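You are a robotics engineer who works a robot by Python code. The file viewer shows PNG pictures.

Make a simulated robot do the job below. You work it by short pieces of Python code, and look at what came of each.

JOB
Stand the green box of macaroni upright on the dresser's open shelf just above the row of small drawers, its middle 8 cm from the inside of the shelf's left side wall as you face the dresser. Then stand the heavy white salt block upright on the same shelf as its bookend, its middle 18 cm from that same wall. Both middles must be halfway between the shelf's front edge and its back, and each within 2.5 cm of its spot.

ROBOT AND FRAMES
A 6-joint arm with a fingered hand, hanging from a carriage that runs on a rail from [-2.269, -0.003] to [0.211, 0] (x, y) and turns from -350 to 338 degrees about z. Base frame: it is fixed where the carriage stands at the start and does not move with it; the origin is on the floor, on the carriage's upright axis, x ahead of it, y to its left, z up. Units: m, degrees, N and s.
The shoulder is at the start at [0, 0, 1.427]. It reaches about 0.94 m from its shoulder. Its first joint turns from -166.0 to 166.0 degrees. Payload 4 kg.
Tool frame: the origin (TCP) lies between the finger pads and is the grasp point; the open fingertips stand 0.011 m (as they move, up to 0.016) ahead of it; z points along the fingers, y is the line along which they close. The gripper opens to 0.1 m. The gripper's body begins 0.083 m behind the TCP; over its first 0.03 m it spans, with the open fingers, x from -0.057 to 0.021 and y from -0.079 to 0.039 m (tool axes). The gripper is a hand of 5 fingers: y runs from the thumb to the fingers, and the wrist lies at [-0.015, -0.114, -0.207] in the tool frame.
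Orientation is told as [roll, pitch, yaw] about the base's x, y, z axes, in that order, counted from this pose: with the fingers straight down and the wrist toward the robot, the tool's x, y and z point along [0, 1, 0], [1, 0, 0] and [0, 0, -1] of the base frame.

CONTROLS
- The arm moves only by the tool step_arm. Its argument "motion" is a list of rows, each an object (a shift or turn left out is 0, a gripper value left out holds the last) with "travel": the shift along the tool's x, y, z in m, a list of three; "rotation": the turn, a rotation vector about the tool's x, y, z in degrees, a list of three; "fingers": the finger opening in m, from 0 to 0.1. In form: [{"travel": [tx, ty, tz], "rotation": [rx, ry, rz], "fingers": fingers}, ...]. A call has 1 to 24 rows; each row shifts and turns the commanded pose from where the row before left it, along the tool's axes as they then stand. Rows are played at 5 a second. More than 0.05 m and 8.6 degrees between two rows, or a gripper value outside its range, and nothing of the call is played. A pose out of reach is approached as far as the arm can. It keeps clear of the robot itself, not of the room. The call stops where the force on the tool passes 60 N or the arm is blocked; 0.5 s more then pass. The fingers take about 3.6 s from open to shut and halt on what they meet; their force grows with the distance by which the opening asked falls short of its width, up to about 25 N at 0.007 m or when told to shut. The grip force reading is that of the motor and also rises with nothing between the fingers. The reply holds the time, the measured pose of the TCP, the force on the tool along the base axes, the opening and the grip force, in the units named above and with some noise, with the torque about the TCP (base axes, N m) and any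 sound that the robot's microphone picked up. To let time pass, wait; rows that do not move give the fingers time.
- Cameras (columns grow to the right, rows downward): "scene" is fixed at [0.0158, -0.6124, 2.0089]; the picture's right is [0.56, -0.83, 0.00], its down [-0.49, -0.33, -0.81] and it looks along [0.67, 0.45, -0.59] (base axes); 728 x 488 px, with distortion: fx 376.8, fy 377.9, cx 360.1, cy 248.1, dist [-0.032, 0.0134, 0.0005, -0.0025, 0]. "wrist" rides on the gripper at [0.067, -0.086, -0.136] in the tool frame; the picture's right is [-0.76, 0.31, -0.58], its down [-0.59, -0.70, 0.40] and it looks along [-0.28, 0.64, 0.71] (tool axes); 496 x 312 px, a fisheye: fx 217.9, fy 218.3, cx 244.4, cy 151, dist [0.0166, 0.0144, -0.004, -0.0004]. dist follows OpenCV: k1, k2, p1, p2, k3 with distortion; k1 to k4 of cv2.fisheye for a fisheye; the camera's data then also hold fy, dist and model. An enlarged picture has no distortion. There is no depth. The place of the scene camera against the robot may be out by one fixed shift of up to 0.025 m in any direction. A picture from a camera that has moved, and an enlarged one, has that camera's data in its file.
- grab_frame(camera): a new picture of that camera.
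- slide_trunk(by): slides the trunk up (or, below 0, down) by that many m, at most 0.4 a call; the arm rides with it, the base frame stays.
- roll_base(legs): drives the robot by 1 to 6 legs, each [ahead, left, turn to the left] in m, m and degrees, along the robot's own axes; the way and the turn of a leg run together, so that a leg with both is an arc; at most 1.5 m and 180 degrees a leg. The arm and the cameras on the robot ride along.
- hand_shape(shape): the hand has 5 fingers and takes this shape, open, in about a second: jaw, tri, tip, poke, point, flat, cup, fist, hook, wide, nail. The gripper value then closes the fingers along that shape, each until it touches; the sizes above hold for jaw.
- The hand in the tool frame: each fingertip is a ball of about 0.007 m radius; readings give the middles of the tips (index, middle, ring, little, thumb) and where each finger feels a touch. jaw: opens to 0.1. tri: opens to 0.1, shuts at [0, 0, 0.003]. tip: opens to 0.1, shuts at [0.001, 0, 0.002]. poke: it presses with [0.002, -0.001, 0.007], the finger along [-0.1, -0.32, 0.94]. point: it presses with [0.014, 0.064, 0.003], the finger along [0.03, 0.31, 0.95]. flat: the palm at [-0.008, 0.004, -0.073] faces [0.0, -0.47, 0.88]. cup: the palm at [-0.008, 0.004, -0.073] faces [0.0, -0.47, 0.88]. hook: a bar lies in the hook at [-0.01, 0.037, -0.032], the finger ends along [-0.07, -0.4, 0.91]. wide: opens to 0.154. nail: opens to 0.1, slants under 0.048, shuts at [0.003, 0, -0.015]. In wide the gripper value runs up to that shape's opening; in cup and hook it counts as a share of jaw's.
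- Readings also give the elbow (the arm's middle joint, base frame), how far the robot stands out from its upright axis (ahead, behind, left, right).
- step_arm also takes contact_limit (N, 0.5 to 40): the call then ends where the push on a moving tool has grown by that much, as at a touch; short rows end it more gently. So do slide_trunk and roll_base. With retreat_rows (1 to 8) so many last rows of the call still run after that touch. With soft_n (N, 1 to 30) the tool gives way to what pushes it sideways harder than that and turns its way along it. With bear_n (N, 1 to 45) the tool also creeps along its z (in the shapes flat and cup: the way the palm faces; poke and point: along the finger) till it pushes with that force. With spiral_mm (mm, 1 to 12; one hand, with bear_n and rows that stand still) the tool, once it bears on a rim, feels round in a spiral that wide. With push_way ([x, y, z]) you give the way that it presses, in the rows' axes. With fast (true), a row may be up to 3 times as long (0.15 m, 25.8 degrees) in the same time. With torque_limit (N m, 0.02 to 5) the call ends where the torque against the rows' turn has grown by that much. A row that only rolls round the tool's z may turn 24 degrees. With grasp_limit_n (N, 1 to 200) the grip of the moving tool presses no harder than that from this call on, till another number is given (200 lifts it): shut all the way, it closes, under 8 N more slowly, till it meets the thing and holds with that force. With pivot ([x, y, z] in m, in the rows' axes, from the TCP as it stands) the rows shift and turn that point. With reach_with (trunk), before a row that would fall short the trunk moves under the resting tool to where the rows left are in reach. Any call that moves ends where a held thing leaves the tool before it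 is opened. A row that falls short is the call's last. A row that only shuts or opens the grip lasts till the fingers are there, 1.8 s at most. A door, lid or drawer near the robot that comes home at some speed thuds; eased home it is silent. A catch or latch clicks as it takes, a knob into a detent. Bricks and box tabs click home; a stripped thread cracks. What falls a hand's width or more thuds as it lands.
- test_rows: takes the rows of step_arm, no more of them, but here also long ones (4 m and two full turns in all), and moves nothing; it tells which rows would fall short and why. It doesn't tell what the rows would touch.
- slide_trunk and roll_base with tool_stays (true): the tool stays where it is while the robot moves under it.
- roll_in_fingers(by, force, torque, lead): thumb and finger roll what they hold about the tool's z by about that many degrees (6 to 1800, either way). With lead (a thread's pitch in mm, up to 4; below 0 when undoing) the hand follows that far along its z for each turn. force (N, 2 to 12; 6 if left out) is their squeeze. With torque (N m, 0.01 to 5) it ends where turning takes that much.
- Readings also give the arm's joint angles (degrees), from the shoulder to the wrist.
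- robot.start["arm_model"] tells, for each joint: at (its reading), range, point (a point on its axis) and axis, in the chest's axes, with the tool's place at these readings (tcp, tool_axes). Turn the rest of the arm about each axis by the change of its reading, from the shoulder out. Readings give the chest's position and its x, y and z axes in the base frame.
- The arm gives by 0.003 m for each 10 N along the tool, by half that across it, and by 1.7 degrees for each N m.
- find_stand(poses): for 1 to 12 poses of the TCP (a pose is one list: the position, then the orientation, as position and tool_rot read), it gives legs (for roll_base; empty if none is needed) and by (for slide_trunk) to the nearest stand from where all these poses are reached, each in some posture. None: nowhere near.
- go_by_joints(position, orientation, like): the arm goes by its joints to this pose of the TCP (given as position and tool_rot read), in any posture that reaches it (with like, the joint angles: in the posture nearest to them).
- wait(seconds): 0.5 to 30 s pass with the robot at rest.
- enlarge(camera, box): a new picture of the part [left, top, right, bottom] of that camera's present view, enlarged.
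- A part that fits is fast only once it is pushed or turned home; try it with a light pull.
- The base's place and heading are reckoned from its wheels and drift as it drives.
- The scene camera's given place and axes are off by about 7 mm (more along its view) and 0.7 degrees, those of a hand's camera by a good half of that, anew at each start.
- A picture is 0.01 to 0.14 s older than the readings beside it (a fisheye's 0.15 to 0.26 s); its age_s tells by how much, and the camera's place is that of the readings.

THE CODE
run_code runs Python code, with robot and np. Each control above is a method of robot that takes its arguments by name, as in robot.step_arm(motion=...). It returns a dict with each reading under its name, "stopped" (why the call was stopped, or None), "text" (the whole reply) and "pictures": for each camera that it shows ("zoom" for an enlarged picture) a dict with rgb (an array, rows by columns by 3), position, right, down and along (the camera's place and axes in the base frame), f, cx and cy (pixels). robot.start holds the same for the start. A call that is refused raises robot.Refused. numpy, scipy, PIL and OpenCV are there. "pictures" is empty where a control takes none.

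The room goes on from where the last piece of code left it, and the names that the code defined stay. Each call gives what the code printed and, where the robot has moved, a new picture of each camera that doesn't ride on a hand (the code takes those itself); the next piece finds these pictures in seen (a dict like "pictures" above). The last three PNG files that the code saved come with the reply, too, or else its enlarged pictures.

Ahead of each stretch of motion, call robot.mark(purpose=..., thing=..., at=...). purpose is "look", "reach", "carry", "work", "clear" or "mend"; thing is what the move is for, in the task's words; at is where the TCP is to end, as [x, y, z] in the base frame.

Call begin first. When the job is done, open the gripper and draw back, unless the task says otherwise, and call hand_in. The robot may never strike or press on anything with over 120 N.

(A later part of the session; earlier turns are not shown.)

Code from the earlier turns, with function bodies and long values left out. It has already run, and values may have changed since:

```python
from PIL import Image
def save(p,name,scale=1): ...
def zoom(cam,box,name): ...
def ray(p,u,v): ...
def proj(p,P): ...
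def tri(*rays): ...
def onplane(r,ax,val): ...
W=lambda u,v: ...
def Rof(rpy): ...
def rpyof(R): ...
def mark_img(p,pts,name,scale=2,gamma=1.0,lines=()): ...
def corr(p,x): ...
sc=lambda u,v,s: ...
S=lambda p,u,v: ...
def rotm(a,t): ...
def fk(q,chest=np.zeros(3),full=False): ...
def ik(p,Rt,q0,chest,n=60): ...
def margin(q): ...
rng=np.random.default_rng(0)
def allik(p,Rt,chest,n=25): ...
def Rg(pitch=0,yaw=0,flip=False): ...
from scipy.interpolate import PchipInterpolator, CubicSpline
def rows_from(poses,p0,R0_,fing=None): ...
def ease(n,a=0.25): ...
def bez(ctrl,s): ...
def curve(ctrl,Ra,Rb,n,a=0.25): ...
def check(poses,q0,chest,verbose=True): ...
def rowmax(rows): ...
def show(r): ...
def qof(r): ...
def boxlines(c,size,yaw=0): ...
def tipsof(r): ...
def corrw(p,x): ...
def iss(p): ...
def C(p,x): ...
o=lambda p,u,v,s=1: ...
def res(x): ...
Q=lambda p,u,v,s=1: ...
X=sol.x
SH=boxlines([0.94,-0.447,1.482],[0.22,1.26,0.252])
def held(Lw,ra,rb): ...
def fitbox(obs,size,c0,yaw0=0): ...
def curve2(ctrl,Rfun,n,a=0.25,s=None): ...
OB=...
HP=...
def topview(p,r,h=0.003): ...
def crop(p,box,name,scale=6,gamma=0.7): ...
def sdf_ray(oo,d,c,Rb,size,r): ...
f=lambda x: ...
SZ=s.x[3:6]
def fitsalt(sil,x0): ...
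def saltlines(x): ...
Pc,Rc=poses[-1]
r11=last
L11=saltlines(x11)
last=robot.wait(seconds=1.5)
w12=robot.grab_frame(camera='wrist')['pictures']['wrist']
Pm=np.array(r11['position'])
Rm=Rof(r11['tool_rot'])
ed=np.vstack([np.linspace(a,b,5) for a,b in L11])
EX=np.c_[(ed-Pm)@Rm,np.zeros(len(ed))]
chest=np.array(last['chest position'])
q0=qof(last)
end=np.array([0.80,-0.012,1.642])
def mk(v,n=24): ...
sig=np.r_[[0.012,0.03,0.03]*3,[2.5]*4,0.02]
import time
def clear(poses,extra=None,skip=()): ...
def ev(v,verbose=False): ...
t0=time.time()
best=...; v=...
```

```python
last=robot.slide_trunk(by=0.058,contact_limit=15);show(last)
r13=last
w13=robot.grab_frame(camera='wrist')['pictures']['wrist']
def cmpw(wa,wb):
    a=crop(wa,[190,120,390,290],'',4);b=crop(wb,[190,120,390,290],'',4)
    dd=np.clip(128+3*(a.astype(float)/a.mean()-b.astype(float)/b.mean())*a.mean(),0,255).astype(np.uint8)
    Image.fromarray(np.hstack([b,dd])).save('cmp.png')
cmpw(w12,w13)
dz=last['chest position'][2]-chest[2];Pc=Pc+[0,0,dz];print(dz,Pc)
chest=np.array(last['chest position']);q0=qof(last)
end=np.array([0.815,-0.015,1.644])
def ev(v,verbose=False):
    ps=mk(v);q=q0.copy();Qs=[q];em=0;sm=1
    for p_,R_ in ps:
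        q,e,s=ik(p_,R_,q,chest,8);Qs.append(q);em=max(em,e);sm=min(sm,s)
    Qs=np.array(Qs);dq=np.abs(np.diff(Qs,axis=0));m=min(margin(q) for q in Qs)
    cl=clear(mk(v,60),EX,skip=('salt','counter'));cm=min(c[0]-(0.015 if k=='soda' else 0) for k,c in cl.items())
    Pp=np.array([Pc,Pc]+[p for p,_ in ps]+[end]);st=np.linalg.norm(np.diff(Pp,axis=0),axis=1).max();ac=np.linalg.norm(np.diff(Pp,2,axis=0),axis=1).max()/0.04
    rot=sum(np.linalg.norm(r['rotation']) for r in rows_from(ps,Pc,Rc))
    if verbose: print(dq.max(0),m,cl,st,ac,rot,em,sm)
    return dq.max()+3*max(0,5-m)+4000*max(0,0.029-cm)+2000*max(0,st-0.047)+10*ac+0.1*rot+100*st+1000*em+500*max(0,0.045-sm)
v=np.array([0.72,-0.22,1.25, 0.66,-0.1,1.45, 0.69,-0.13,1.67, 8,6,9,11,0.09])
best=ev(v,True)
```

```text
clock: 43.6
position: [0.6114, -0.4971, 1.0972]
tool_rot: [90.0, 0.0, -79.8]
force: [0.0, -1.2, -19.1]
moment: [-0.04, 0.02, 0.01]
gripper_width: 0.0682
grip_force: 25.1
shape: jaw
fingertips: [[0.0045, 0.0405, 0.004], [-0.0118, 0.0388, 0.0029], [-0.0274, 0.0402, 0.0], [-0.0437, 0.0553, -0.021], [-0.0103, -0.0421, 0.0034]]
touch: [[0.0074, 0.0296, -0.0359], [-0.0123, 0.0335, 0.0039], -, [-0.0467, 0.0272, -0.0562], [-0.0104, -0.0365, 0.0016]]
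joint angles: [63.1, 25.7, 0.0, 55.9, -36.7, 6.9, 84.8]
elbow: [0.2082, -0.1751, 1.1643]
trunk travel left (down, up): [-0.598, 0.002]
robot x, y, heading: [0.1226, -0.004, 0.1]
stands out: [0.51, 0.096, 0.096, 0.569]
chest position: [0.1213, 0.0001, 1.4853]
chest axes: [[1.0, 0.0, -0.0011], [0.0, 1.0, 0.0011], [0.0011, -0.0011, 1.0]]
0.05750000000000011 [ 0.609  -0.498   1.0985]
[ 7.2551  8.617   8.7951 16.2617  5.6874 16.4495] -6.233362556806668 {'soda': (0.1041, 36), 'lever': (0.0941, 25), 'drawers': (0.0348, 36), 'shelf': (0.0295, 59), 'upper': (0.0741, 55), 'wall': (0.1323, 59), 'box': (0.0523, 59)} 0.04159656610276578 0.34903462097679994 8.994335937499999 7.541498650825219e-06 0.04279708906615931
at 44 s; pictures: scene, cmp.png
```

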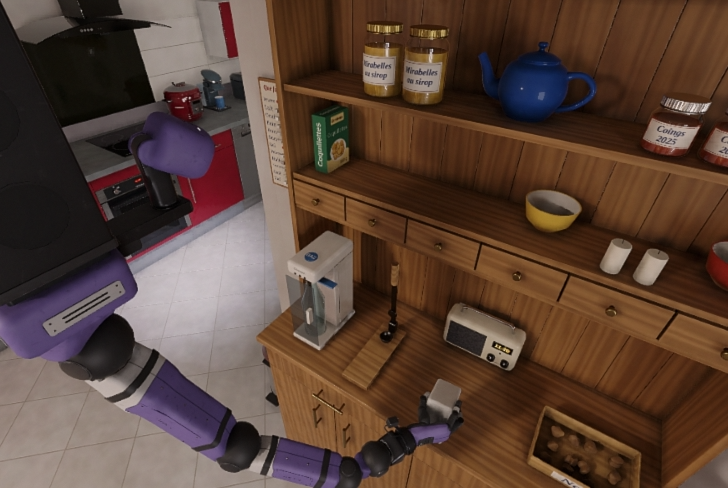

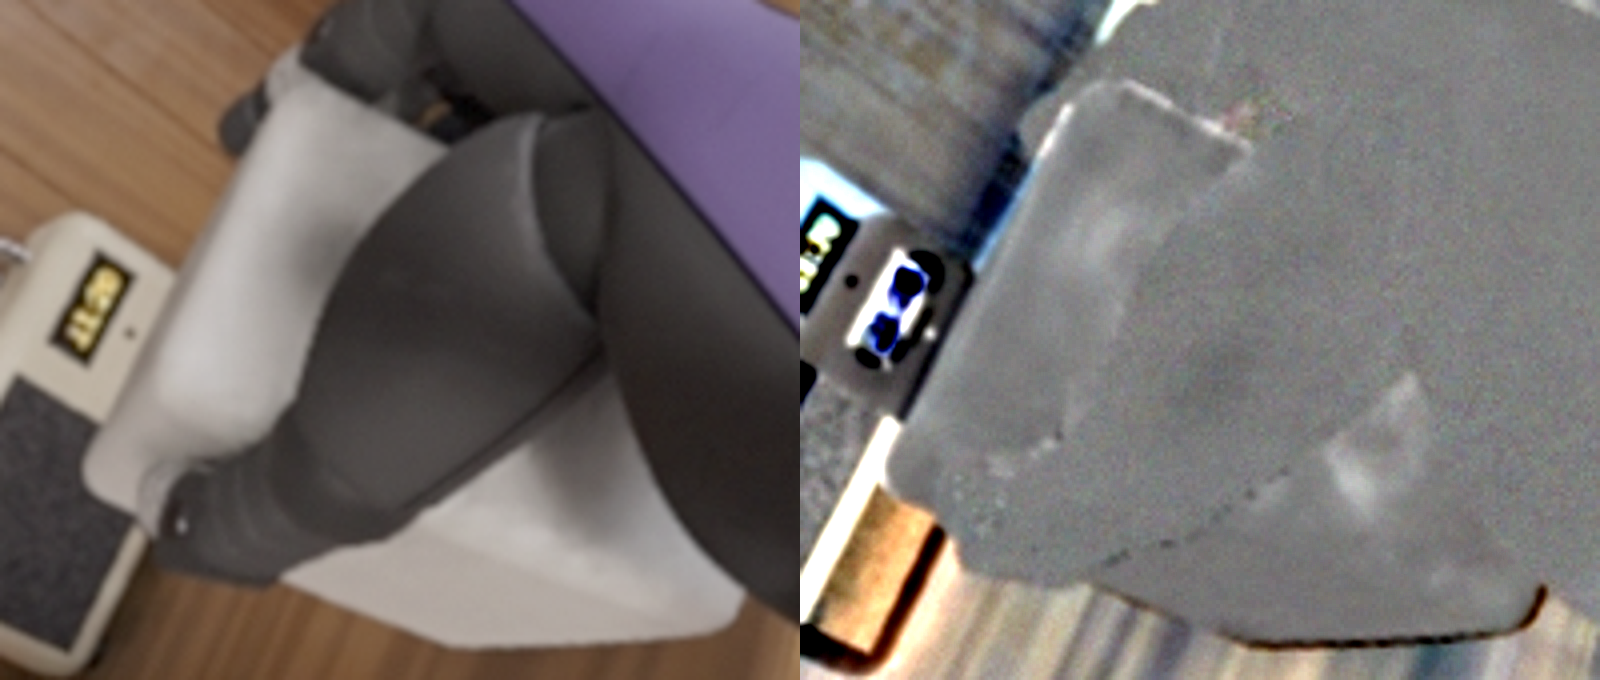

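```python
t0=time.time()
while time.time()-t0<45:
    v2=v+sig*rng.normal(size=14)*(rng.random(14)<0.4)*rng.choice([0.3,1]);v2[13]=max(v2[13],0.04)
    c=ev(v2)
    if c<best: best,v=c,v2
print(v,best);ev(v,True);check(mk(v),q0,chest)
```

```text
[ 0.6953 -0.0455  1.244   0.6355 -0.1943  1.3315  0.7203 -0.3641  1.6787
 -0.7342  1.1547  3.3152  3.6974  0.0825] 19.25739659145218
[7.893  8.6314 9.4581 9.7523 5.6661 9.7596] 5.621244281860157 {'soda': (0.1368, 26), 'lever': (0.0941, 24), 'drawers': (0.0293, 34), 'shelf': (0.029, 47), 'upper': (0.0745, 53), 'wall': (0.1311, 59), 'box': (0.0606, 59)} 0.04451890637688008 0.3524522686324534 15.16319358990314 5.055373912267344e-06 0.045071401351805054
[ 0.61  -0.497  1.103] [ 63  24  59 -36   6  86] m 48 e 0.0 s 0.078 elb [ 0.21 -0.17  1.16] w [ 0.32 -0.38  1.1 ] [ 0.39 -0.42  1.09]
[ 0.612 -0.49   1.115] [ 62  22  64 -34   3  88] m 50 e 0.0 s 0.088 elb [ 0.2  -0.15  1.16] w [ 0.32 -0.37  1.1 ] [ 0.39 -0.41  1.1 ]
[ 0.616 -0.473  1.13 ] [ 59  19  72 -30  -1  91] m 54 e 0.0 s 0.101 elb [ 0.2  -0.13  1.15] w [ 0.33 -0.35  1.11] [ 0.4  -0.39  1.11]
[ 0.622 -0.445  1.146] [ 55  14  82 -25  -5  92] m 59 e 0.0 s 0.113 elb [ 0.19 -0.11  1.14] w [ 0.34 -0.31  1.12] [ 0.4  -0.35  1.13]
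[ 0.628 -0.409  1.165] [ 50  10  91 -17 -10  93] m 56 e 0.0 s 0.121 elb [ 0.19 -0.08  1.13] w [ 0.35 -0.27  1.14] [ 0.41 -0.31  1.15]
[ 0.636 -0.37   1.186] [ 43   6  99  -9 -15  92] m 48 e 0.0 s 0.112 elb [ 0.18 -0.05  1.12] w [ 0.36 -0.22  1.15] [ 0.42 -0.26  1.17]
[ 0.642 -0.332  1.207] [ 35   4 106   1 -20  90] m 41 e 0.0 s 0.102 elb [ 0.17 -0.04  1.12] w [ 0.37 -0.18  1.17] [ 0.43 -0.22  1.19]
[ 0.649 -0.296  1.232] [ 27   3 112  10 -24  86] m 35 e 0.0 s 0.094 elb [ 0.17 -0.03  1.12] w [ 0.39 -0.14  1.19] [ 0.44 -0.18  1.22]
[ 0.656 -0.263  1.262] [ 20   4 117  20 -29  80] m 30 e 0.0 s 0.086 elb [ 0.18 -0.02  1.12] w [ 0.4  -0.1   1.21] [ 0.45 -0.15  1.25]
[ 0.663 -0.239  1.298] [ 14   7 121  29 -34  73] m 26 e 0.0 s 0.079 elb [ 0.2  -0.02  1.12] w [ 0.41 -0.07  1.24] [ 0.46 -0.12  1.28]
[ 0.67  -0.224  1.339] [ 10  11 124  37 -39  65] m 23 e 0.0 s 0.07 elb [ 0.23 -0.02  1.13] w [ 0.43 -0.05  1.28] [ 0.46 -0.11  1.32]
[ 0.678 -0.217  1.383] [  8  18 126  43 -45  57] m 21 e 0.0 s 0.061 elb [ 0.27 -0.02  1.14] w [ 0.44 -0.05  1.32] [ 0.47 -0.1   1.37]
[ 0.687 -0.216  1.426] [  7  25 126  50 -50  48] m 21 e 0.0 s 0.053 elb [ 0.31 -0.02  1.17] w [ 0.46 -0.04  1.37] [ 0.48 -0.1   1.41]
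[ 0.697 -0.215  1.47 ] [  6  33 125  58 -54  38] m 22 e 0.0 s 0.047 elb [ 0.36 -0.02  1.2 ] w [ 0.48 -0.04  1.42] [ 0.49 -0.11  1.45]
[ 0.71  -0.213  1.512] [  5  42 123  66 -57  28] m 18 e 0.0 s 0.045 elb [ 0.4  -0.02  1.23] w [ 0.5  -0.03  1.47] [ 0.5  -0.11  1.5 ]
[ 0.725 -0.206  1.553] [  4  50 119  73 -58  20] m 11 e 0.0 s 0.047 elb [ 0.43 -0.02  1.28] w [ 0.51 -0.03  1.52] [ 0.51 -0.1   1.54]
[ 0.742 -0.189  1.591] [  1  57 114  77 -56  16] m 7 e 0.0 s 0.055 elb [ 0.45 -0.01  1.32] w [ 0.53 -0.01  1.56] [ 0.53 -0.09  1.58]
[ 0.761 -0.16   1.619] [ -2  63 109  78 -53  14] m 6 e 0.0 s 0.066 elb [0.47 0.01 1.35] w [0.54 0.02 1.59] [ 0.55 -0.06  1.6 ]
[ 0.779 -0.124  1.637] [ -7  66 104  78 -48  15] m 6 e 0.0 s 0.08 elb [0.47 0.04 1.37] w [0.55 0.05 1.61] [ 0.57 -0.02  1.62]
[ 0.793 -0.086  1.644] [-11  67 100  78 -44  18] m 6 e 0.0 s 0.094 elb [0.47 0.07 1.38] w [0.56 0.09 1.61] [0.58 0.02 1.63]
[ 0.803 -0.055  1.646] [-15  68  97  77 -40  20] m 7 e 0.0 s 0.104 elb [0.47 0.09 1.38] w [0.57 0.12 1.61] [0.59 0.05 1.63]
[ 0.81  -0.033  1.645] [-17  69  94  76 -37  22] m 8 e 0.0 s 0.111 elb [0.46 0.11 1.39] w [0.57 0.14 1.61] [0.6  0.07 1.63]
[ 0.814 -0.019  1.644] [-19  69  93  76 -36  23] m 8 e 0.0 s 0.115 elb [0.46 0.11 1.39] w [0.57 0.15 1.61] [0.6  0.08 1.63]
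[ 0.815 -0.015  1.644] [-19  69  92  76 -35  23] m 8 e 0.0 s 0.116 elb [0.46 0.12 1.39] w [0.57 0.16 1.61] [0.6  0.09 1.63]
at 44 s; pictures: none, as the robot has not moved
```

```python
yf=PchipInterpolator([0,0.4,0.6,0.8,1],[10,1,1.2,3.3,4.5])
ctrl=[Pc,Pc+[0.01,0.01,v[13]],v[0:3],v[3:6],v[6:9],end]
sj=0.40
sA=sj*ease(17,0.2);sB=sj+(1-sj)*ease(24,0.15)
p1=curve2(ctrl,lambda s:Rg(0,float(yf(s))),0,s=sA);p2=curve2(ctrl,lambda s:Rg(0,float(yf(s))),0,s=sB)
print(clear(p1+p2,EX,skip=('salt','counter')))
q=q0.copy();ms=[]
for p_,R_ in p1+p2:
    q,e,s=ik(p_,R_,q,chest);ms.append(round(margin(q)))
print(ms);assert min(ms)>=4
rows=rows_from(p1,Pc,Rc);print(rowmax(rows))
t=robot.test_rows(motion=rows_from((p1+p2)[::2],Pc,Rc))['text'];print(t)
assert 'every row is in reach' in t
last=robot.step_arm(motion=rows);show(last);Pc,Rc=p1[-1]
ok=last['stopped'] is None and last['force'][2]<-16 and abs(last['gripper_width']-0.068)<0.003 and last['fingertips'][4][0]>-0.014
if ok:
    last=robot.step_arm(motion=rows_from(p2,Pc,Rc));show(last);Pc,Rc=p2[-1]
r14=last
w14=robot.grab_frame(camera='wrist')['pictures']['wrist']
z14=robot.enlarge(camera='scene',box=[250,85,430,210])['pictures']['zoom']
TS=boxlines([0.94,0.003,1.482],SZ)
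mark_img(C(w14,X),[],'w14.png',3,0.7,held(L11,r11,last)+SH);mark_img(C(z14,X),tipsof(last),'z14.png',2,0.6,held(L11,r11,last)+SH)
```

```text
{'soda': (0.1373, 19), 'lever': (0.0947, 17), 'drawers': (0.0309, 25), 'shelf': (0.0291, 34), 'upper': (0.0745, 37), 'wall': (0.1312, 40), 'box': (0.0598, 40)}
[48, 49, 52, 55, 59, 58, 53, 48, 44, 41, 37, 34, 31, 29, 27, 26, 26, 25, 25, 23, 22, 21, 20, 20, 21, 22, 20, 16, 12, 9, 7, 6, 6, 6, 6, 6, 7, 7, 8, 8, 8]
(np.float64(0.025140812618367078), np.float64(1.0178421507589321))
every row is in reach
fingertips at the last pose, as now bent (base frame): [[0.821, -0.052, 1.648], [0.82, -0.051, 1.631], [0.817, -0.052, 1.616], [0.798, -0.069, 1.599], [0.814, 0.03, 1.632]]
clock: 47.8
position: [0.6638, -0.2367, 1.3007]
tool_rot: [90.0, -0.2, -88.5]
force: [-0.2, -0.2, -17.8]
moment: [-0.05, 0.02, -0.02]
gripper_width: 0.0682
grip_force: 25.7
shape: jaw
fingertips: [[0.0045, 0.0405, 0.004], [-0.0118, 0.0388, 0.0029], [-0.0274, 0.0402, 0.0], [-0.0434, 0.0542, -0.0211], [-0.0092, -0.0422, 0.003]]
touch: [[0.0077, 0.0296, -0.0358], [-0.0116, 0.0348, 0.0036], -, [-0.0471, 0.0272, -0.0559], [-0.0097, -0.0372, 0.0017]]
joint angles: [16.0, 6.5, 0.0, 121.1, 24.0, -35.0, 75.4]
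elbow: [0.1977, -0.0226, 1.1212]
joints allow a turn about the tool's z of: [40.0, -150.0]
trunk travel left (down, up): [-0.598, 0.002]
robot x, y, heading: [0.1226, -0.004, 0.1]
stands out: [0.557, 0.094, 0.094, 0.304]
chest position: [0.1213, -0.0003, 1.4852]
chest axes: [[1.0, 0.0, -0.0011], [0.0, 1.0, 0.0005], [0.0011, -0.0005, 1.0]]
clock: 53.0
position: [0.8138, -0.0124, 1.6427]
tool_rot: [89.8, -0.1, -85.4]
force: [0.3, 0.7, -19.2]
moment: [-0.06, 0.0, 0.01]
gripper_width: 0.0682
grip_force: 25.4
shape: jaw
fingertips: [[0.0045, 0.0405, 0.004], [-0.0118, 0.0388, 0.0029], [-0.0274, 0.0402, 0.0], [-0.0434, 0.0542, -0.0211], [-0.0092, -0.0422, 0.003]]
touch: [[0.008, 0.03, -0.0337], [-0.0124, 0.0337, 0.0041], -, [-0.0481, 0.0256, -0.0559], [-0.01, -0.0365, 0.0021]]
joint angles: [-19.0, 68.9, 0.0, 92.7, 76.0, -36.4, 23.0]
elbow: [0.4603, 0.1171, 1.3842]
joints allow a turn about the tool's z of: [10.0, -180.0]
trunk travel left (down, up): [-0.598, 0.002]
robot x, y, heading: [0.1226, -0.004, 0.1]
stands out: [0.71, 0.094, 0.213, 0.094]
chest position: [0.1204, -0.0004, 1.4833]
chest axes: [[1.0, 0.0, -0.0014], [0.0, 1.0, 0.0], [0.0014, 0.0, 1.0]]
at 53 s; pictures: scene, w14.png, z14.png
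```

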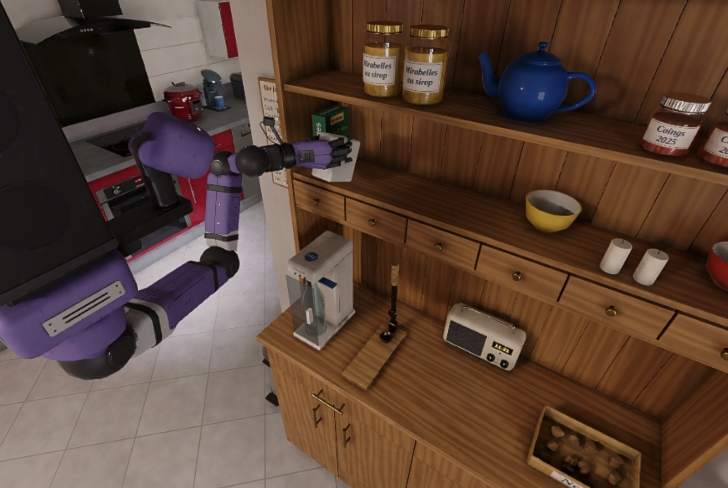

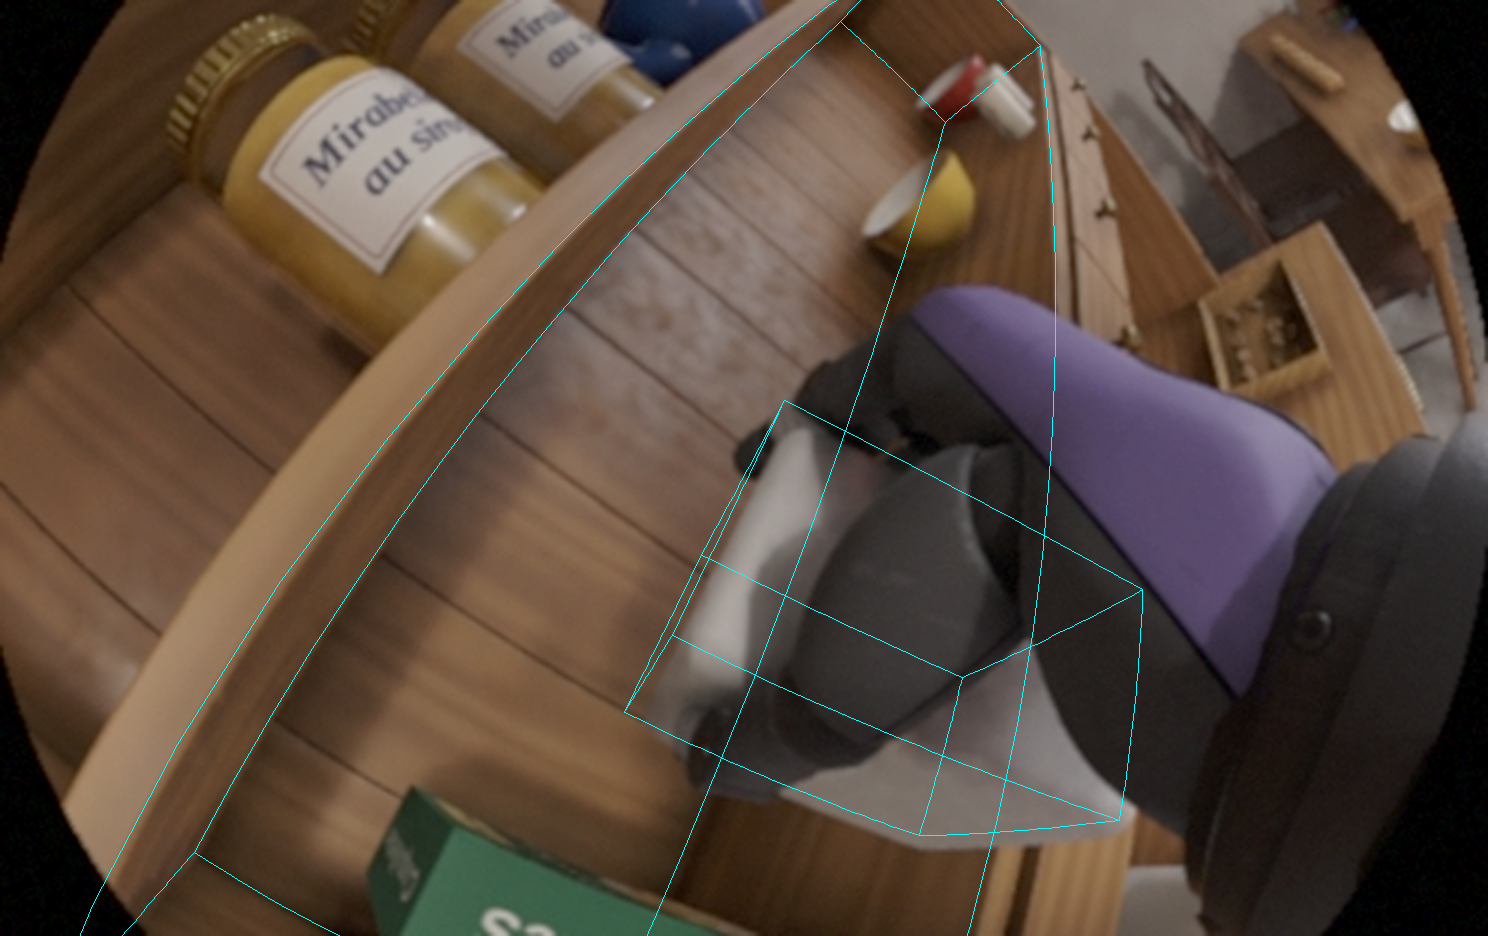

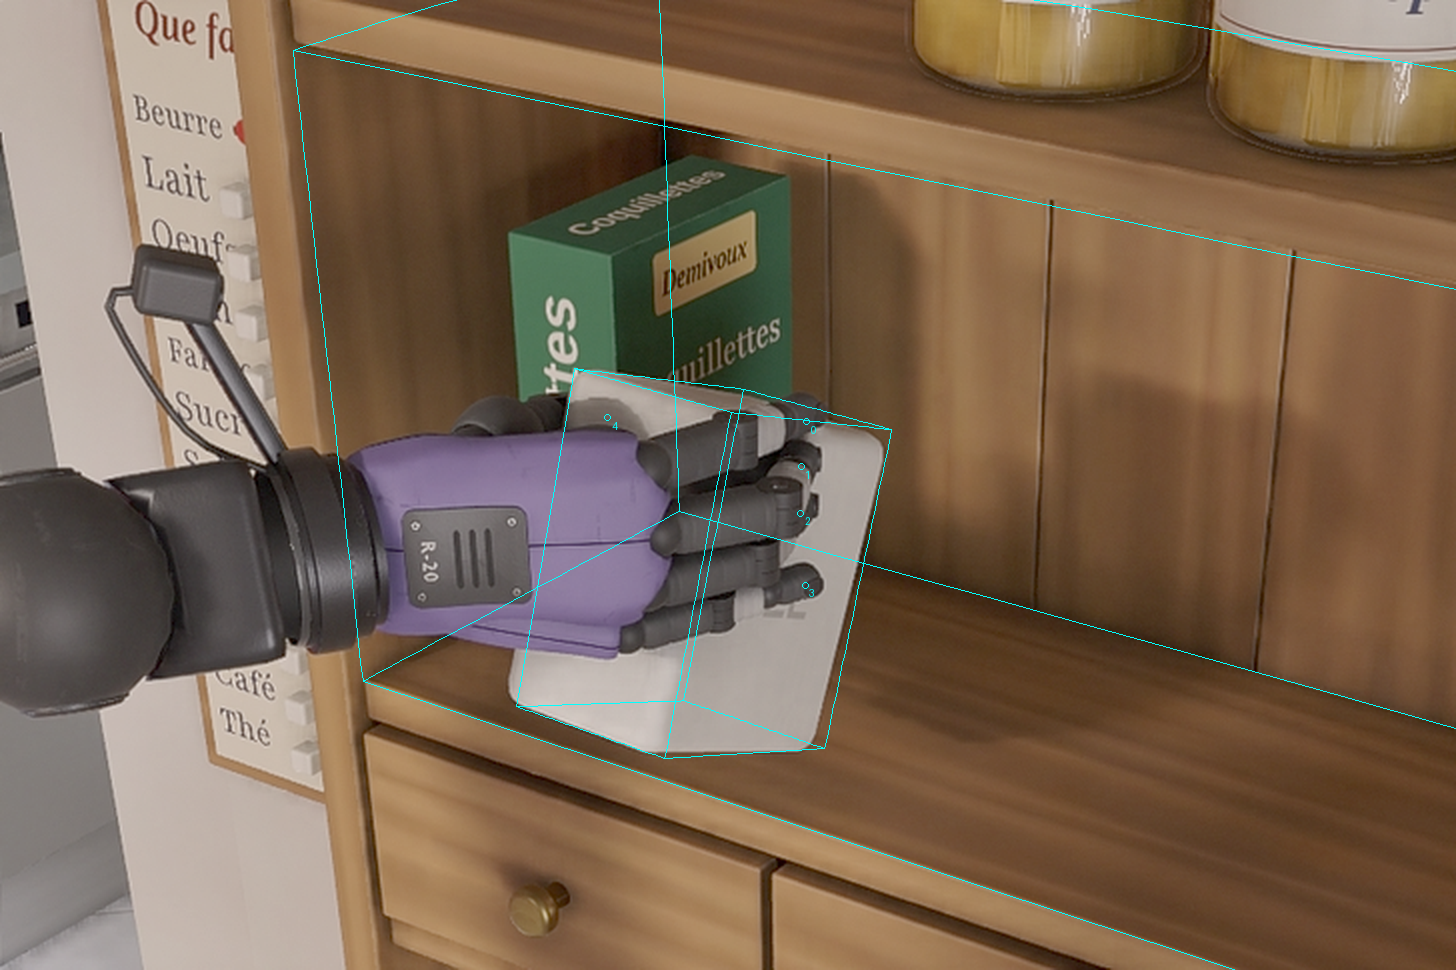

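```python
sil14=[(z14,u,v,2) for u,v in[(590,371),(700,393),(850,425),(882,445),(852,590),(820,735),(760,752),(670,753),(580,726),(512,695),(513,660),(566,415)]]+\
[(w14,u,v,3) for u,v in[(797,418),(850,443),(750,485),(705,575),(675,640),(642,722),(850,824),(925,850),(1010,848),(1105,838),(1135,815)]]
x14=fitsalt(sil14,[0.814,-0.011,1.585,0,23,0])
L14=saltlines(x14);cs=sorted({tuple(np.round(a,4).tolist()) for l in L14 for a in l},key=lambda a:a[2]);print(cs[:4])
print('cam top',onplane(Q(z14,210,252,2),1,0.068)-np.array(last['position']),onplane(Q(z14,222,280,2),1,0.06)-np.array(last['position']))
edge=(np.array(cs[0])+np.array(cs[1]))/2
Pm=np.array(last['position']);off=edge-Pm;print('edge off',off,'cmd-meas',Pc-Pm)
E=np.array([0.94+SZ[0]/2,0.003,1.482])
dyaw=-x14[5];Rz=rotm([0,0,1],np.radians(dyaw))
land=E-Rz@off;print('land',land,dyaw)
Rl=Rz@Rc
pin=curve([Pm,[0.88,land[1]-0.003,1.641],[0.95,land[1],1.632],land+[0,0,0.006]],Rc,Rl,14,0.3)
chest=np.array(last['chest position'])
q=check(pin,qof(last),chest)
tilt=x14[4]
prock=[(E+rotm([0,1,0],-np.radians(tilt*s))@(land-E),rotm([0,1,0],-np.radians(tilt*s))@Rl) for s in ease(10,0.3)]
q=check(prock,q,chest)
ed=np.vstack([np.linspace(a,b,5) for a,b in L14]);EX=np.c_[(ed-Pm)@Rc,np.zeros(len(ed))]
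print(clear(pin,EX,skip=('salt','counter')));print(clear(prock,skip=('salt','counter')))
```

```text
[ 0.8138 -0.0078  1.5836  1.3577 22.5545  1.1832] [ 0.5 -0.3  1.7  0.1  1.   1.4 -1.4 -1.5 -1.6 -0.7  0.8 -0.4  0.4  0.6
 -0.8 -0.2 -0.6 -2.7  0.3  0.2  1.2  1.6  0.9]
[(0.8389, -0.0399, 1.5077), (0.8381, 0.0282, 1.5092), (0.7434, -0.0419, 1.5474), (0.7426, 0.0262, 1.5489)]
cam top [-0.1465  0.0804  0.0812] [-0.1505  0.0724  0.075 ]
edge off [ 0.0247  0.0066 -0.1342] cmd-meas [ 0.0012 -0.0026  0.0013]
land [ 0.9668 -0.003   1.6162] -1.1831649628457808
[ 0.816 -0.012  1.643] [-19  69  92  76 -36  23] m 8 e 0.0 s 0.115 elb [0.46 0.12 1.38] w [0.57 0.15 1.61] [0.6  0.09 1.63]
[ 0.821 -0.012  1.642] [-19  69  91  75 -36  25] m 9 e 0.0 s 0.116 elb [0.46 0.12 1.39] w [0.58 0.16 1.61] [0.61 0.09 1.63]
[ 0.831 -0.011  1.642] [-19  70  89  73 -36  27] m 11 e 0.0 s 0.118 elb [0.46 0.11 1.39] w [0.58 0.16 1.61] [0.62 0.09 1.63]
[ 0.844 -0.01   1.641] [-18  70  85  71 -35  31] m 13 e 0.0 s 0.121 elb [0.46 0.11 1.39] w [0.6  0.16 1.6 ] [0.63 0.09 1.63]
[ 0.86  -0.009  1.64 ] [-18  71  81  69 -34  35] m 15 e 0.0 s 0.122 elb [0.47 0.11 1.4 ] w [0.61 0.16 1.6 ] [0.64 0.09 1.63]
[ 0.875 -0.007  1.639] [-17  72  76  66 -33  39] m 18 e 0.0 s 0.119 elb [0.47 0.11 1.4 ] w [0.62 0.16 1.6 ] [0.66 0.09 1.62]
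[ 0.891 -0.006  1.638] [-17  73  72  64 -32  43] m 20 e 0.0 s 0.113 elb [0.47 0.11 1.41] w [0.64 0.16 1.59] [0.68 0.09 1.62]
[ 0.907 -0.005  1.636] [-16  75  67  62 -30  47] m 22 e 0.0 s 0.106 elb [0.47 0.1  1.42] w [0.65 0.15 1.59] [0.69 0.09 1.62]
[ 0.922 -0.005  1.634] [-16  76  61  60 -29  50] m 24 e 0.0 s 0.097 elb [0.48 0.1  1.43] w [0.66 0.15 1.59] [0.71 0.1  1.62]
[ 0.938 -0.004  1.631] [-15  78  55  58 -27  55] m 26 e 0.0 s 0.087 elb [0.48 0.1  1.44] w [0.68 0.15 1.59] [0.72 0.1  1.62]
[ 0.951 -0.003  1.628] [-15  80  50  56 -25  58] m 28 e 0.0 s 0.077 elb [0.48 0.1  1.45] w [0.69 0.15 1.58] [0.74 0.1  1.61]
[ 0.96  -0.003  1.625] [-15  81  46  55 -24  61] m 29 e 0.0 s 0.069 elb [0.48 0.09 1.46] w [0.7  0.15 1.58] [0.75 0.1  1.61]
[ 0.965 -0.003  1.623] [-15  82  43  54 -23  62] m 30 e 0.0 s 0.064 elb [0.48 0.09 1.47] w [0.7  0.15 1.58] [0.75 0.1  1.61]
[ 0.967 -0.003  1.622] [-15  82  42  54 -22  63] m 30 e 0.0 s 0.062 elb [0.48 0.09 1.47] w [0.7  0.15 1.58] [0.75 0.1  1.61]
[ 0.966 -0.003  1.616] [-15  81  44  54 -22  63] m 30 e 0.0 s 0.066 elb [0.48 0.09 1.46] w [0.7  0.15 1.57] [0.75 0.1  1.6 ]
[ 0.962 -0.003  1.615] [-15  79  47  53 -21  63] m 31 e 0.0 s 0.071 elb [0.48 0.09 1.45] w [0.7  0.15 1.56] [0.75 0.1  1.59]
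[ 0.956 -0.003  1.614] [-15  76  51  53 -20  64] m 31 e 0.0 s 0.077 elb [0.48 0.09 1.43] w [0.69 0.15 1.55] [0.74 0.1  1.58]
[ 0.948 -0.003  1.611] [-15  73  55  52 -18  65] m 32 e 0.0 s 0.084 elb [0.47 0.09 1.41] w [0.69 0.15 1.54] [0.74 0.1  1.57]
[ 0.941 -0.003  1.609] [-15  71  58  51 -16  67] m 33 e 0.0 s 0.088 elb [0.47 0.09 1.4 ] w [0.68 0.15 1.52] [0.74 0.1  1.55]
[ 0.934 -0.003  1.606] [-15  68  61  50 -14  69] m 34 e 0.0 s 0.091 elb [0.47 0.09 1.38] w [0.68 0.15 1.51] [0.73 0.1  1.54]
[ 0.927 -0.003  1.602] [-15  66  62  49 -11  71] m 35 e 0.0 s 0.092 elb [0.46 0.09 1.37] w [0.67 0.15 1.49] [0.73 0.1  1.52]
[ 0.922 -0.003  1.599] [-15  64  64  48  -8  73] m 36 e 0.0 s 0.093 elb [0.46 0.09 1.36] w [0.67 0.14 1.48] [0.73 0.1  1.51]
[ 0.918 -0.003  1.597] [-15  63  64  48  -7  75] m 36 e 0.0 s 0.093 elb [0.46 0.09 1.35] w [0.67 0.14 1.47] [0.73 0.1  1.5 ]
[ 0.917 -0.003  1.596] [-15  63  64  47  -6  75] m 37 e 0.0 s 0.092 elb [0.46 0.09 1.35] w [0.67 0.14 1.47] [0.73 0.1  1.5 ]
{'soda': (0.2242, 6), 'lever': (0.2755, 5), 'drawers': (0.0473, 13), 'shelf': (0.0043, 13), 'upper': (0.0182, 12), 'wall': (0.0585, 13), 'box': (0.015, 13)}
{'soda': (0.1708, 9), 'lever': (0.2836, 9), 'drawers': (0.0434, 9), 'shelf': (0.0182, 9), 'upper': (0.0264, 0), 'wall': (0.0592, 0), 'box': (0.015, 0)}
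at 53 s; pictures: none, as the robot has not moved
```

```python
rows=rows_from(pin,Pm,Rc)
t=robot.test_rows(motion=rows)['text'];print(t)
assert 'every row is in reach' in t
robot.mark(purpose='carry',thing='white salt block',at=[0.919,-0.003,1.586])
last=robot.step_arm(motion=rows);show(last);Pc,Rc=pin[-1]
if last['stopped'] is None and last['force'][2]<-16.5:
    dn=[(Pc+[0,0,-0.002*(i+1)],Rc) for i in range(8)]
    last=robot.step_arm(motion=rows_from(dn,Pc,Rc),contact_limit=4);show(last)
r15=last
w15=robot.grab_frame(camera='wrist')['pictures']['wrist']
z15=robot.enlarge(camera='scene',box=[260,85,430,205])['pictures']['zoom']
mark_img(C(w15,X),[],'w15.png',3,0.7,held(L14,r14,last)+SH);mark_img(C(z15,X),tipsof(last),'z15.png',2,0.6,TS+SH)
```

```text
every row is in reach
fingertips at the last pose, as now bent (base frame): [[0.973, -0.042, 1.627], [0.972, -0.041, 1.61], [0.969, -0.042, 1.595], [0.949, -0.057, 1.578], [0.967, 0.04, 1.613]]
clock: 57.0
position: [0.9653, -0.0023, 1.6231]
tool_rot: [89.8, -0.3, -86.5]
force: [-1.1, -0.6, -19.2]
moment: [-0.03, 0.04, 0.0]
gripper_width: 0.0682
grip_force: 24.8
shape: jaw
fingertips: [[0.0045, 0.0405, 0.004], [-0.0118, 0.0388, 0.0029], [-0.0274, 0.0402, 0.0], [-0.0434, 0.0542, -0.0211], [-0.0092, -0.0422, 0.003]]
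touch: [[0.0069, 0.0308, -0.0331], [-0.0125, 0.0343, 0.0034], -, [-0.0482, 0.0259, -0.0562], [-0.0098, -0.037, 0.0025]]
joint angles: [-14.5, 82.1, 0.0, 42.9, 53.5, -22.5, 62.3]
elbow: [0.4795, 0.0936, 1.4703]
joints allow a turn about the tool's z of: [80.0, -160.0]
trunk travel left (down, up): [-0.598, 0.002]
robot x, y, heading: [0.1226, -0.004, 0.1]
stands out: [0.861, 0.094, 0.208, 0.094]
chest position: [0.1202, -0.0004, 1.4833]
chest axes: [[1.0, 0.0, -0.0018], [0.0, 1.0, 0.0], [0.0018, 0.0, 1.0]]
clock: 58.6
position: [0.9672, -0.0014, 1.6174]
tool_rot: [89.7, -0.3, -86.5]
force: [-1.0, 1.0, -14.6]
moment: [-0.07, 0.0, 0.01]
gripper_width: 0.0682
grip_force: 24.9
shape: jaw
fingertips: [[0.0045, 0.0405, 0.004], [-0.0118, 0.0388, 0.0029], [-0.0274, 0.0402, 0.0], [-0.0434, 0.0542, -0.0211], [-0.0092, -0.0422, 0.003]]
touch: [[0.0074, 0.0309, -0.0342], [-0.0124, 0.0338, 0.004], -, [-0.0463, 0.0261, -0.0558], [-0.0093, -0.0369, 0.0031]]
joint angles: [-14.5, 81.5, 0.0, 43.3, 53.4, -22.5, 62.4]
elbow: [0.481, 0.0933, 1.4675]
joints allow a turn about the tool's z of: [80.0, -160.0]
trunk travel left (down, up): [-0.597, 0.003]
robot x, y, heading: [0.1226, -0.004, 0.1]
stands out: [0.861, 0.094, 0.209, 0.094]
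chest position: [0.1204, -0.0004, 1.4833]
chest axes: [[1.0, 0.0, -0.0014], [0.0, 1.0, 0.0], [0.0014, 0.0, 1.0]]
stopped in row 6: the force on the tool changed by as much as was asked; the commanded pose now lies on the row's line, as far along as the tool got
at 59 s; pictures: scene, w15.png, z15.png
```

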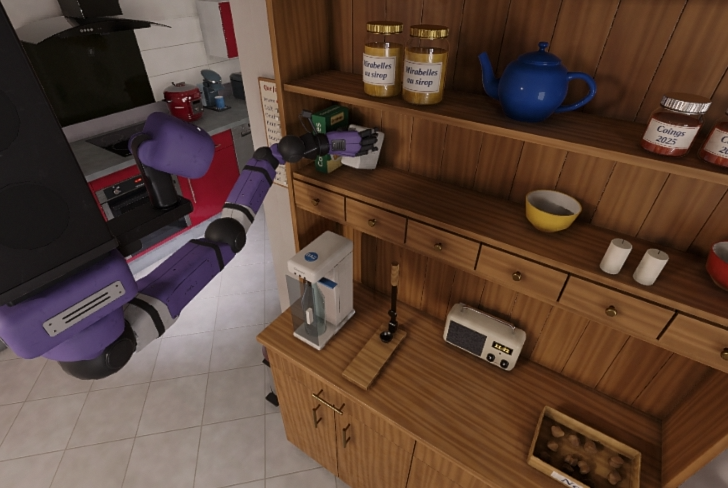

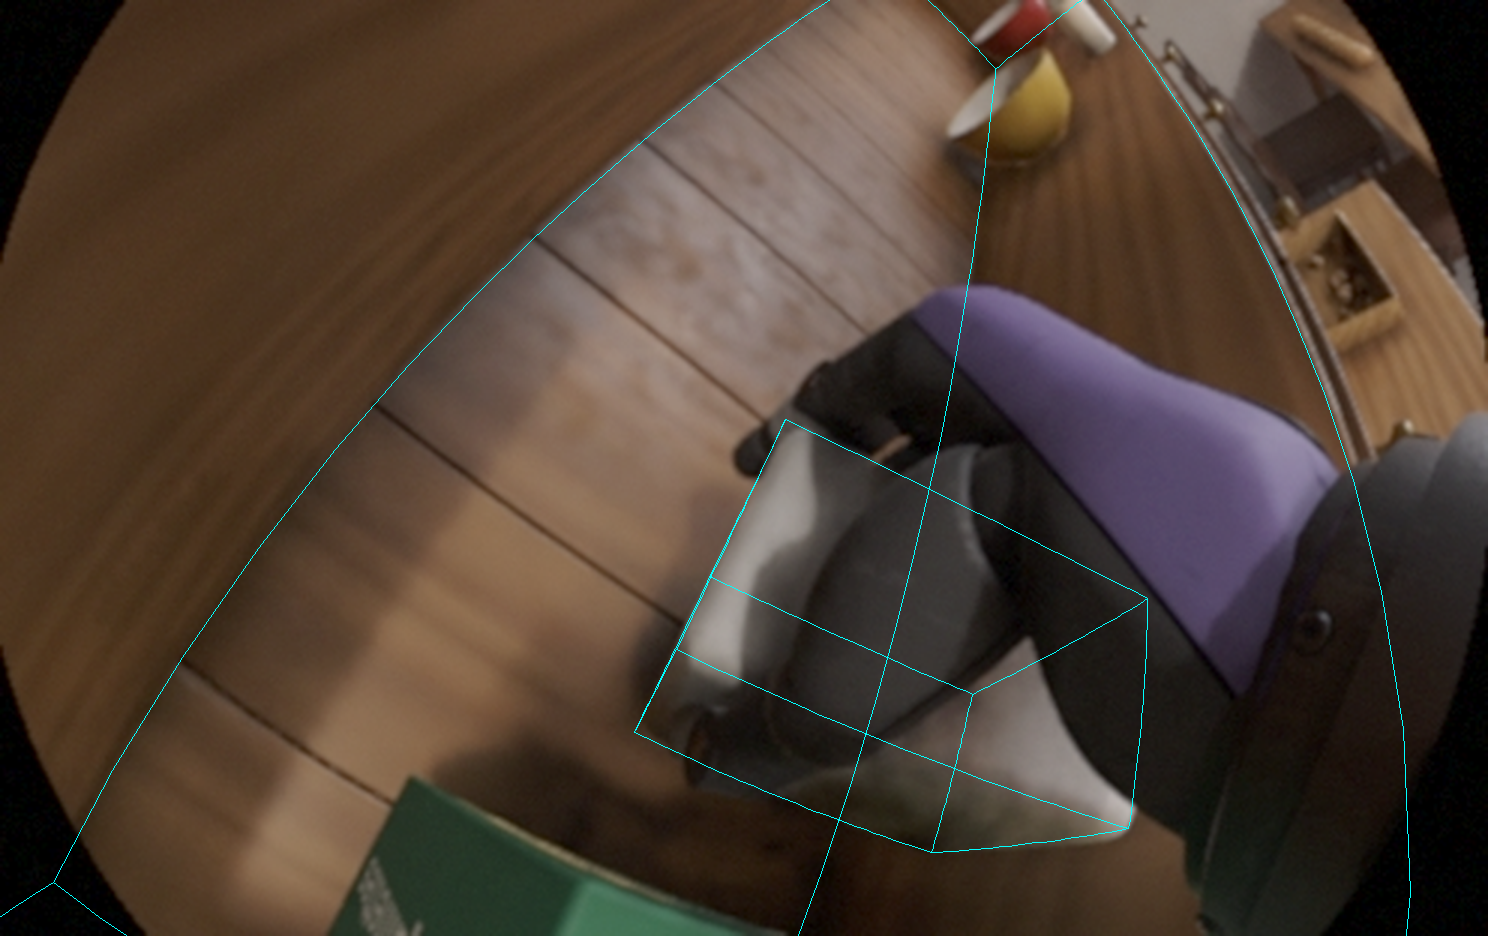

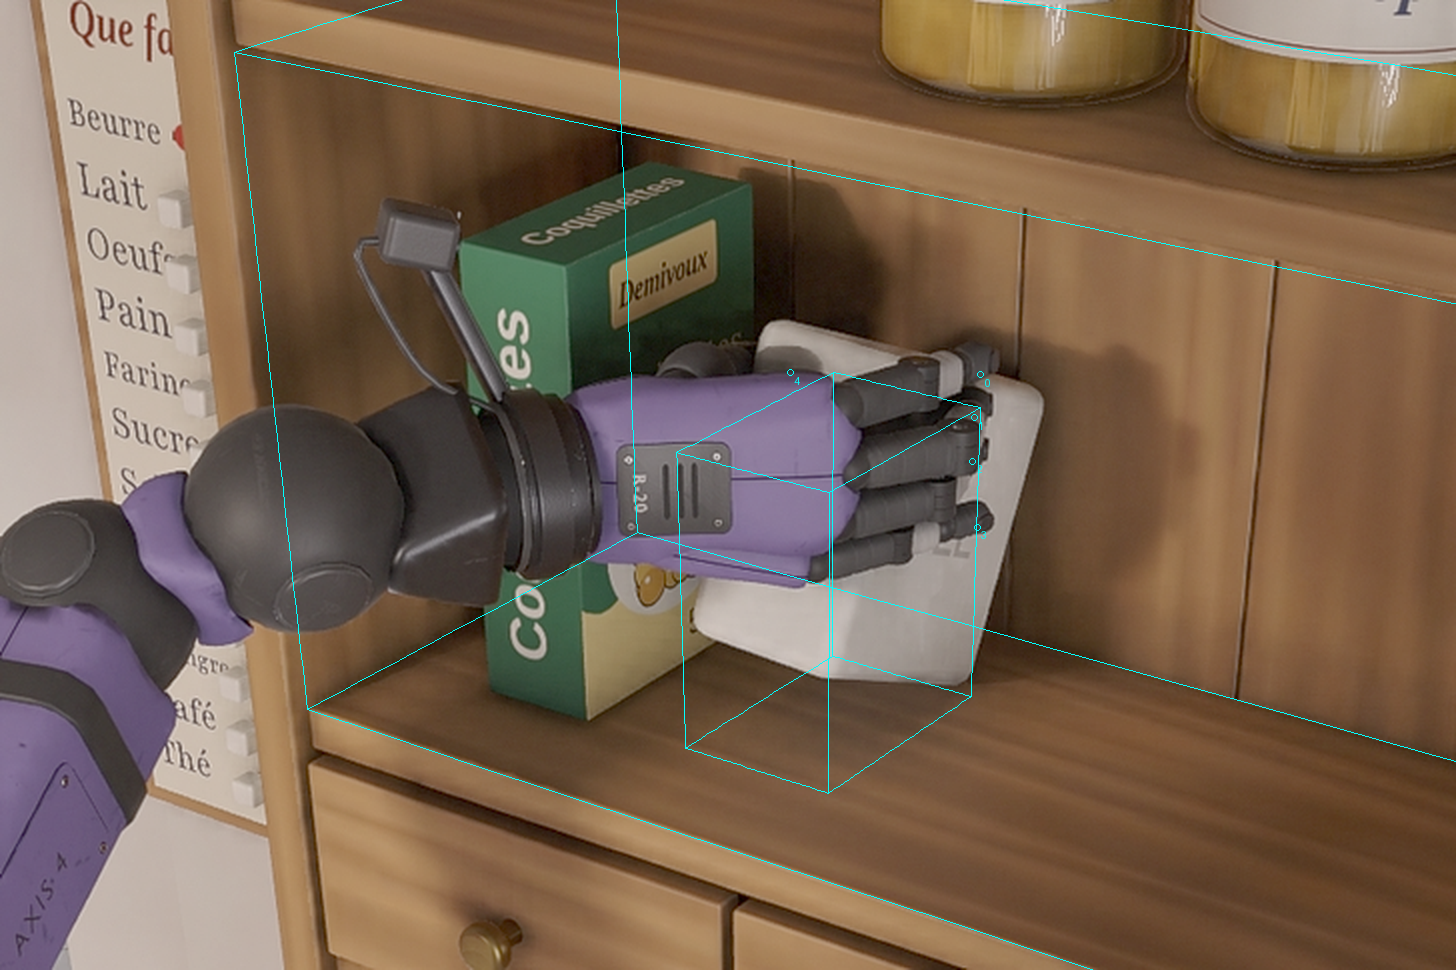

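```python
Pm=np.array(last['position']);hl=np.array([-0.01,0,0.003]);H0=Pm+Rc@hl
E2=np.array([Pm[0]+off[0],Pm[1],1.483])
prock=[]
for s in ease(11,0.25):
    Rr=rotm([0,1,0],-np.radians(12*s))@Rc
    Hh=E2+rotm([0,1,0],-np.radians(tilt*s))@(H0-E2)-np.array([0,0,0.004*np.sqrt(s)])
    prock.append((Hh-Rr@hl,Rr))
prock+=[(prock[-1][0]-np.array([0,0,0.002*(i+1)]),prock[-1][1]) for i in range(4)]
print(prock[10][0],clear(prock,skip=('salt','counter')))
last=robot.step_arm(motion=rows_from(prock,Pm,Rc),contact_limit=14);show(last)
r16=last
w16=robot.grab_frame(camera='wrist')['pictures']['wrist']
z16=robot.enlarge(camera='scene',box=[260,85,430,205])['pictures']['zoom']
mark_img(C(w16,X),[],'w16.png',3,0.7,TS+SH);mark_img(C(z16,X),tipsof(last),'z16.png',2,0.6,TS+SH)
```

```text
[ 0.9191 -0.0014  1.5947] {'soda': (0.1977, 14), 'lever': (0.2842, 14), 'drawers': (0.0667, 14), 'shelf': (0.0237, 14), 'upper': (0.0249, 0), 'wall': (0.0577, 0), 'box': (0.0133, 0)}
clock: 62.6
position: [0.9175, -0.0007, 1.5946]
tool_rot: [102.6, -0.8, -85.9]
force: [-1.9, 3.9, -8.7]
moment: [0.03, -0.17, 0.22]
gripper_width: 0.0679
grip_force: 25.1
shape: jaw
fingertips: [[0.006, 0.0388, 0.0044], [-0.0109, 0.0374, 0.0027], [-0.0274, 0.0402, 0.0], [-0.0447, 0.052, -0.0196], [-0.0092, -0.0422, 0.003]]
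touch: [[0.0078, 0.0303, -0.0339], [-0.0113, 0.0321, 0.0035], -, -, [-0.0089, -0.0369, 0.0029]]
joint angles: [-15.2, 64.5, 0.0, 68.3, 50.8, -17.9, 64.5]
elbow: [0.4613, 0.0914, 1.3576]
joints allow a turn about the tool's z of: [80.0, -260.0]
trunk travel left (down, up): [-0.597, 0.003]
robot x, y, heading: [0.1226, -0.004, 0.1]
stands out: [0.816, 0.094, 0.206, 0.094]
chest position: [0.1208, -0.0003, 1.4833]
chest axes: [[1.0, 0.0, -0.0008], [0.0, 1.0, 0.0002], [0.0008, -0.0002, 1.0]]
stopped in row 15: the force on the tool changed by as much as was asked; the commanded pose now lies on the row's line, as far along as the tool got
at 63 s; pictures: scene, w16.png, z16.png
```

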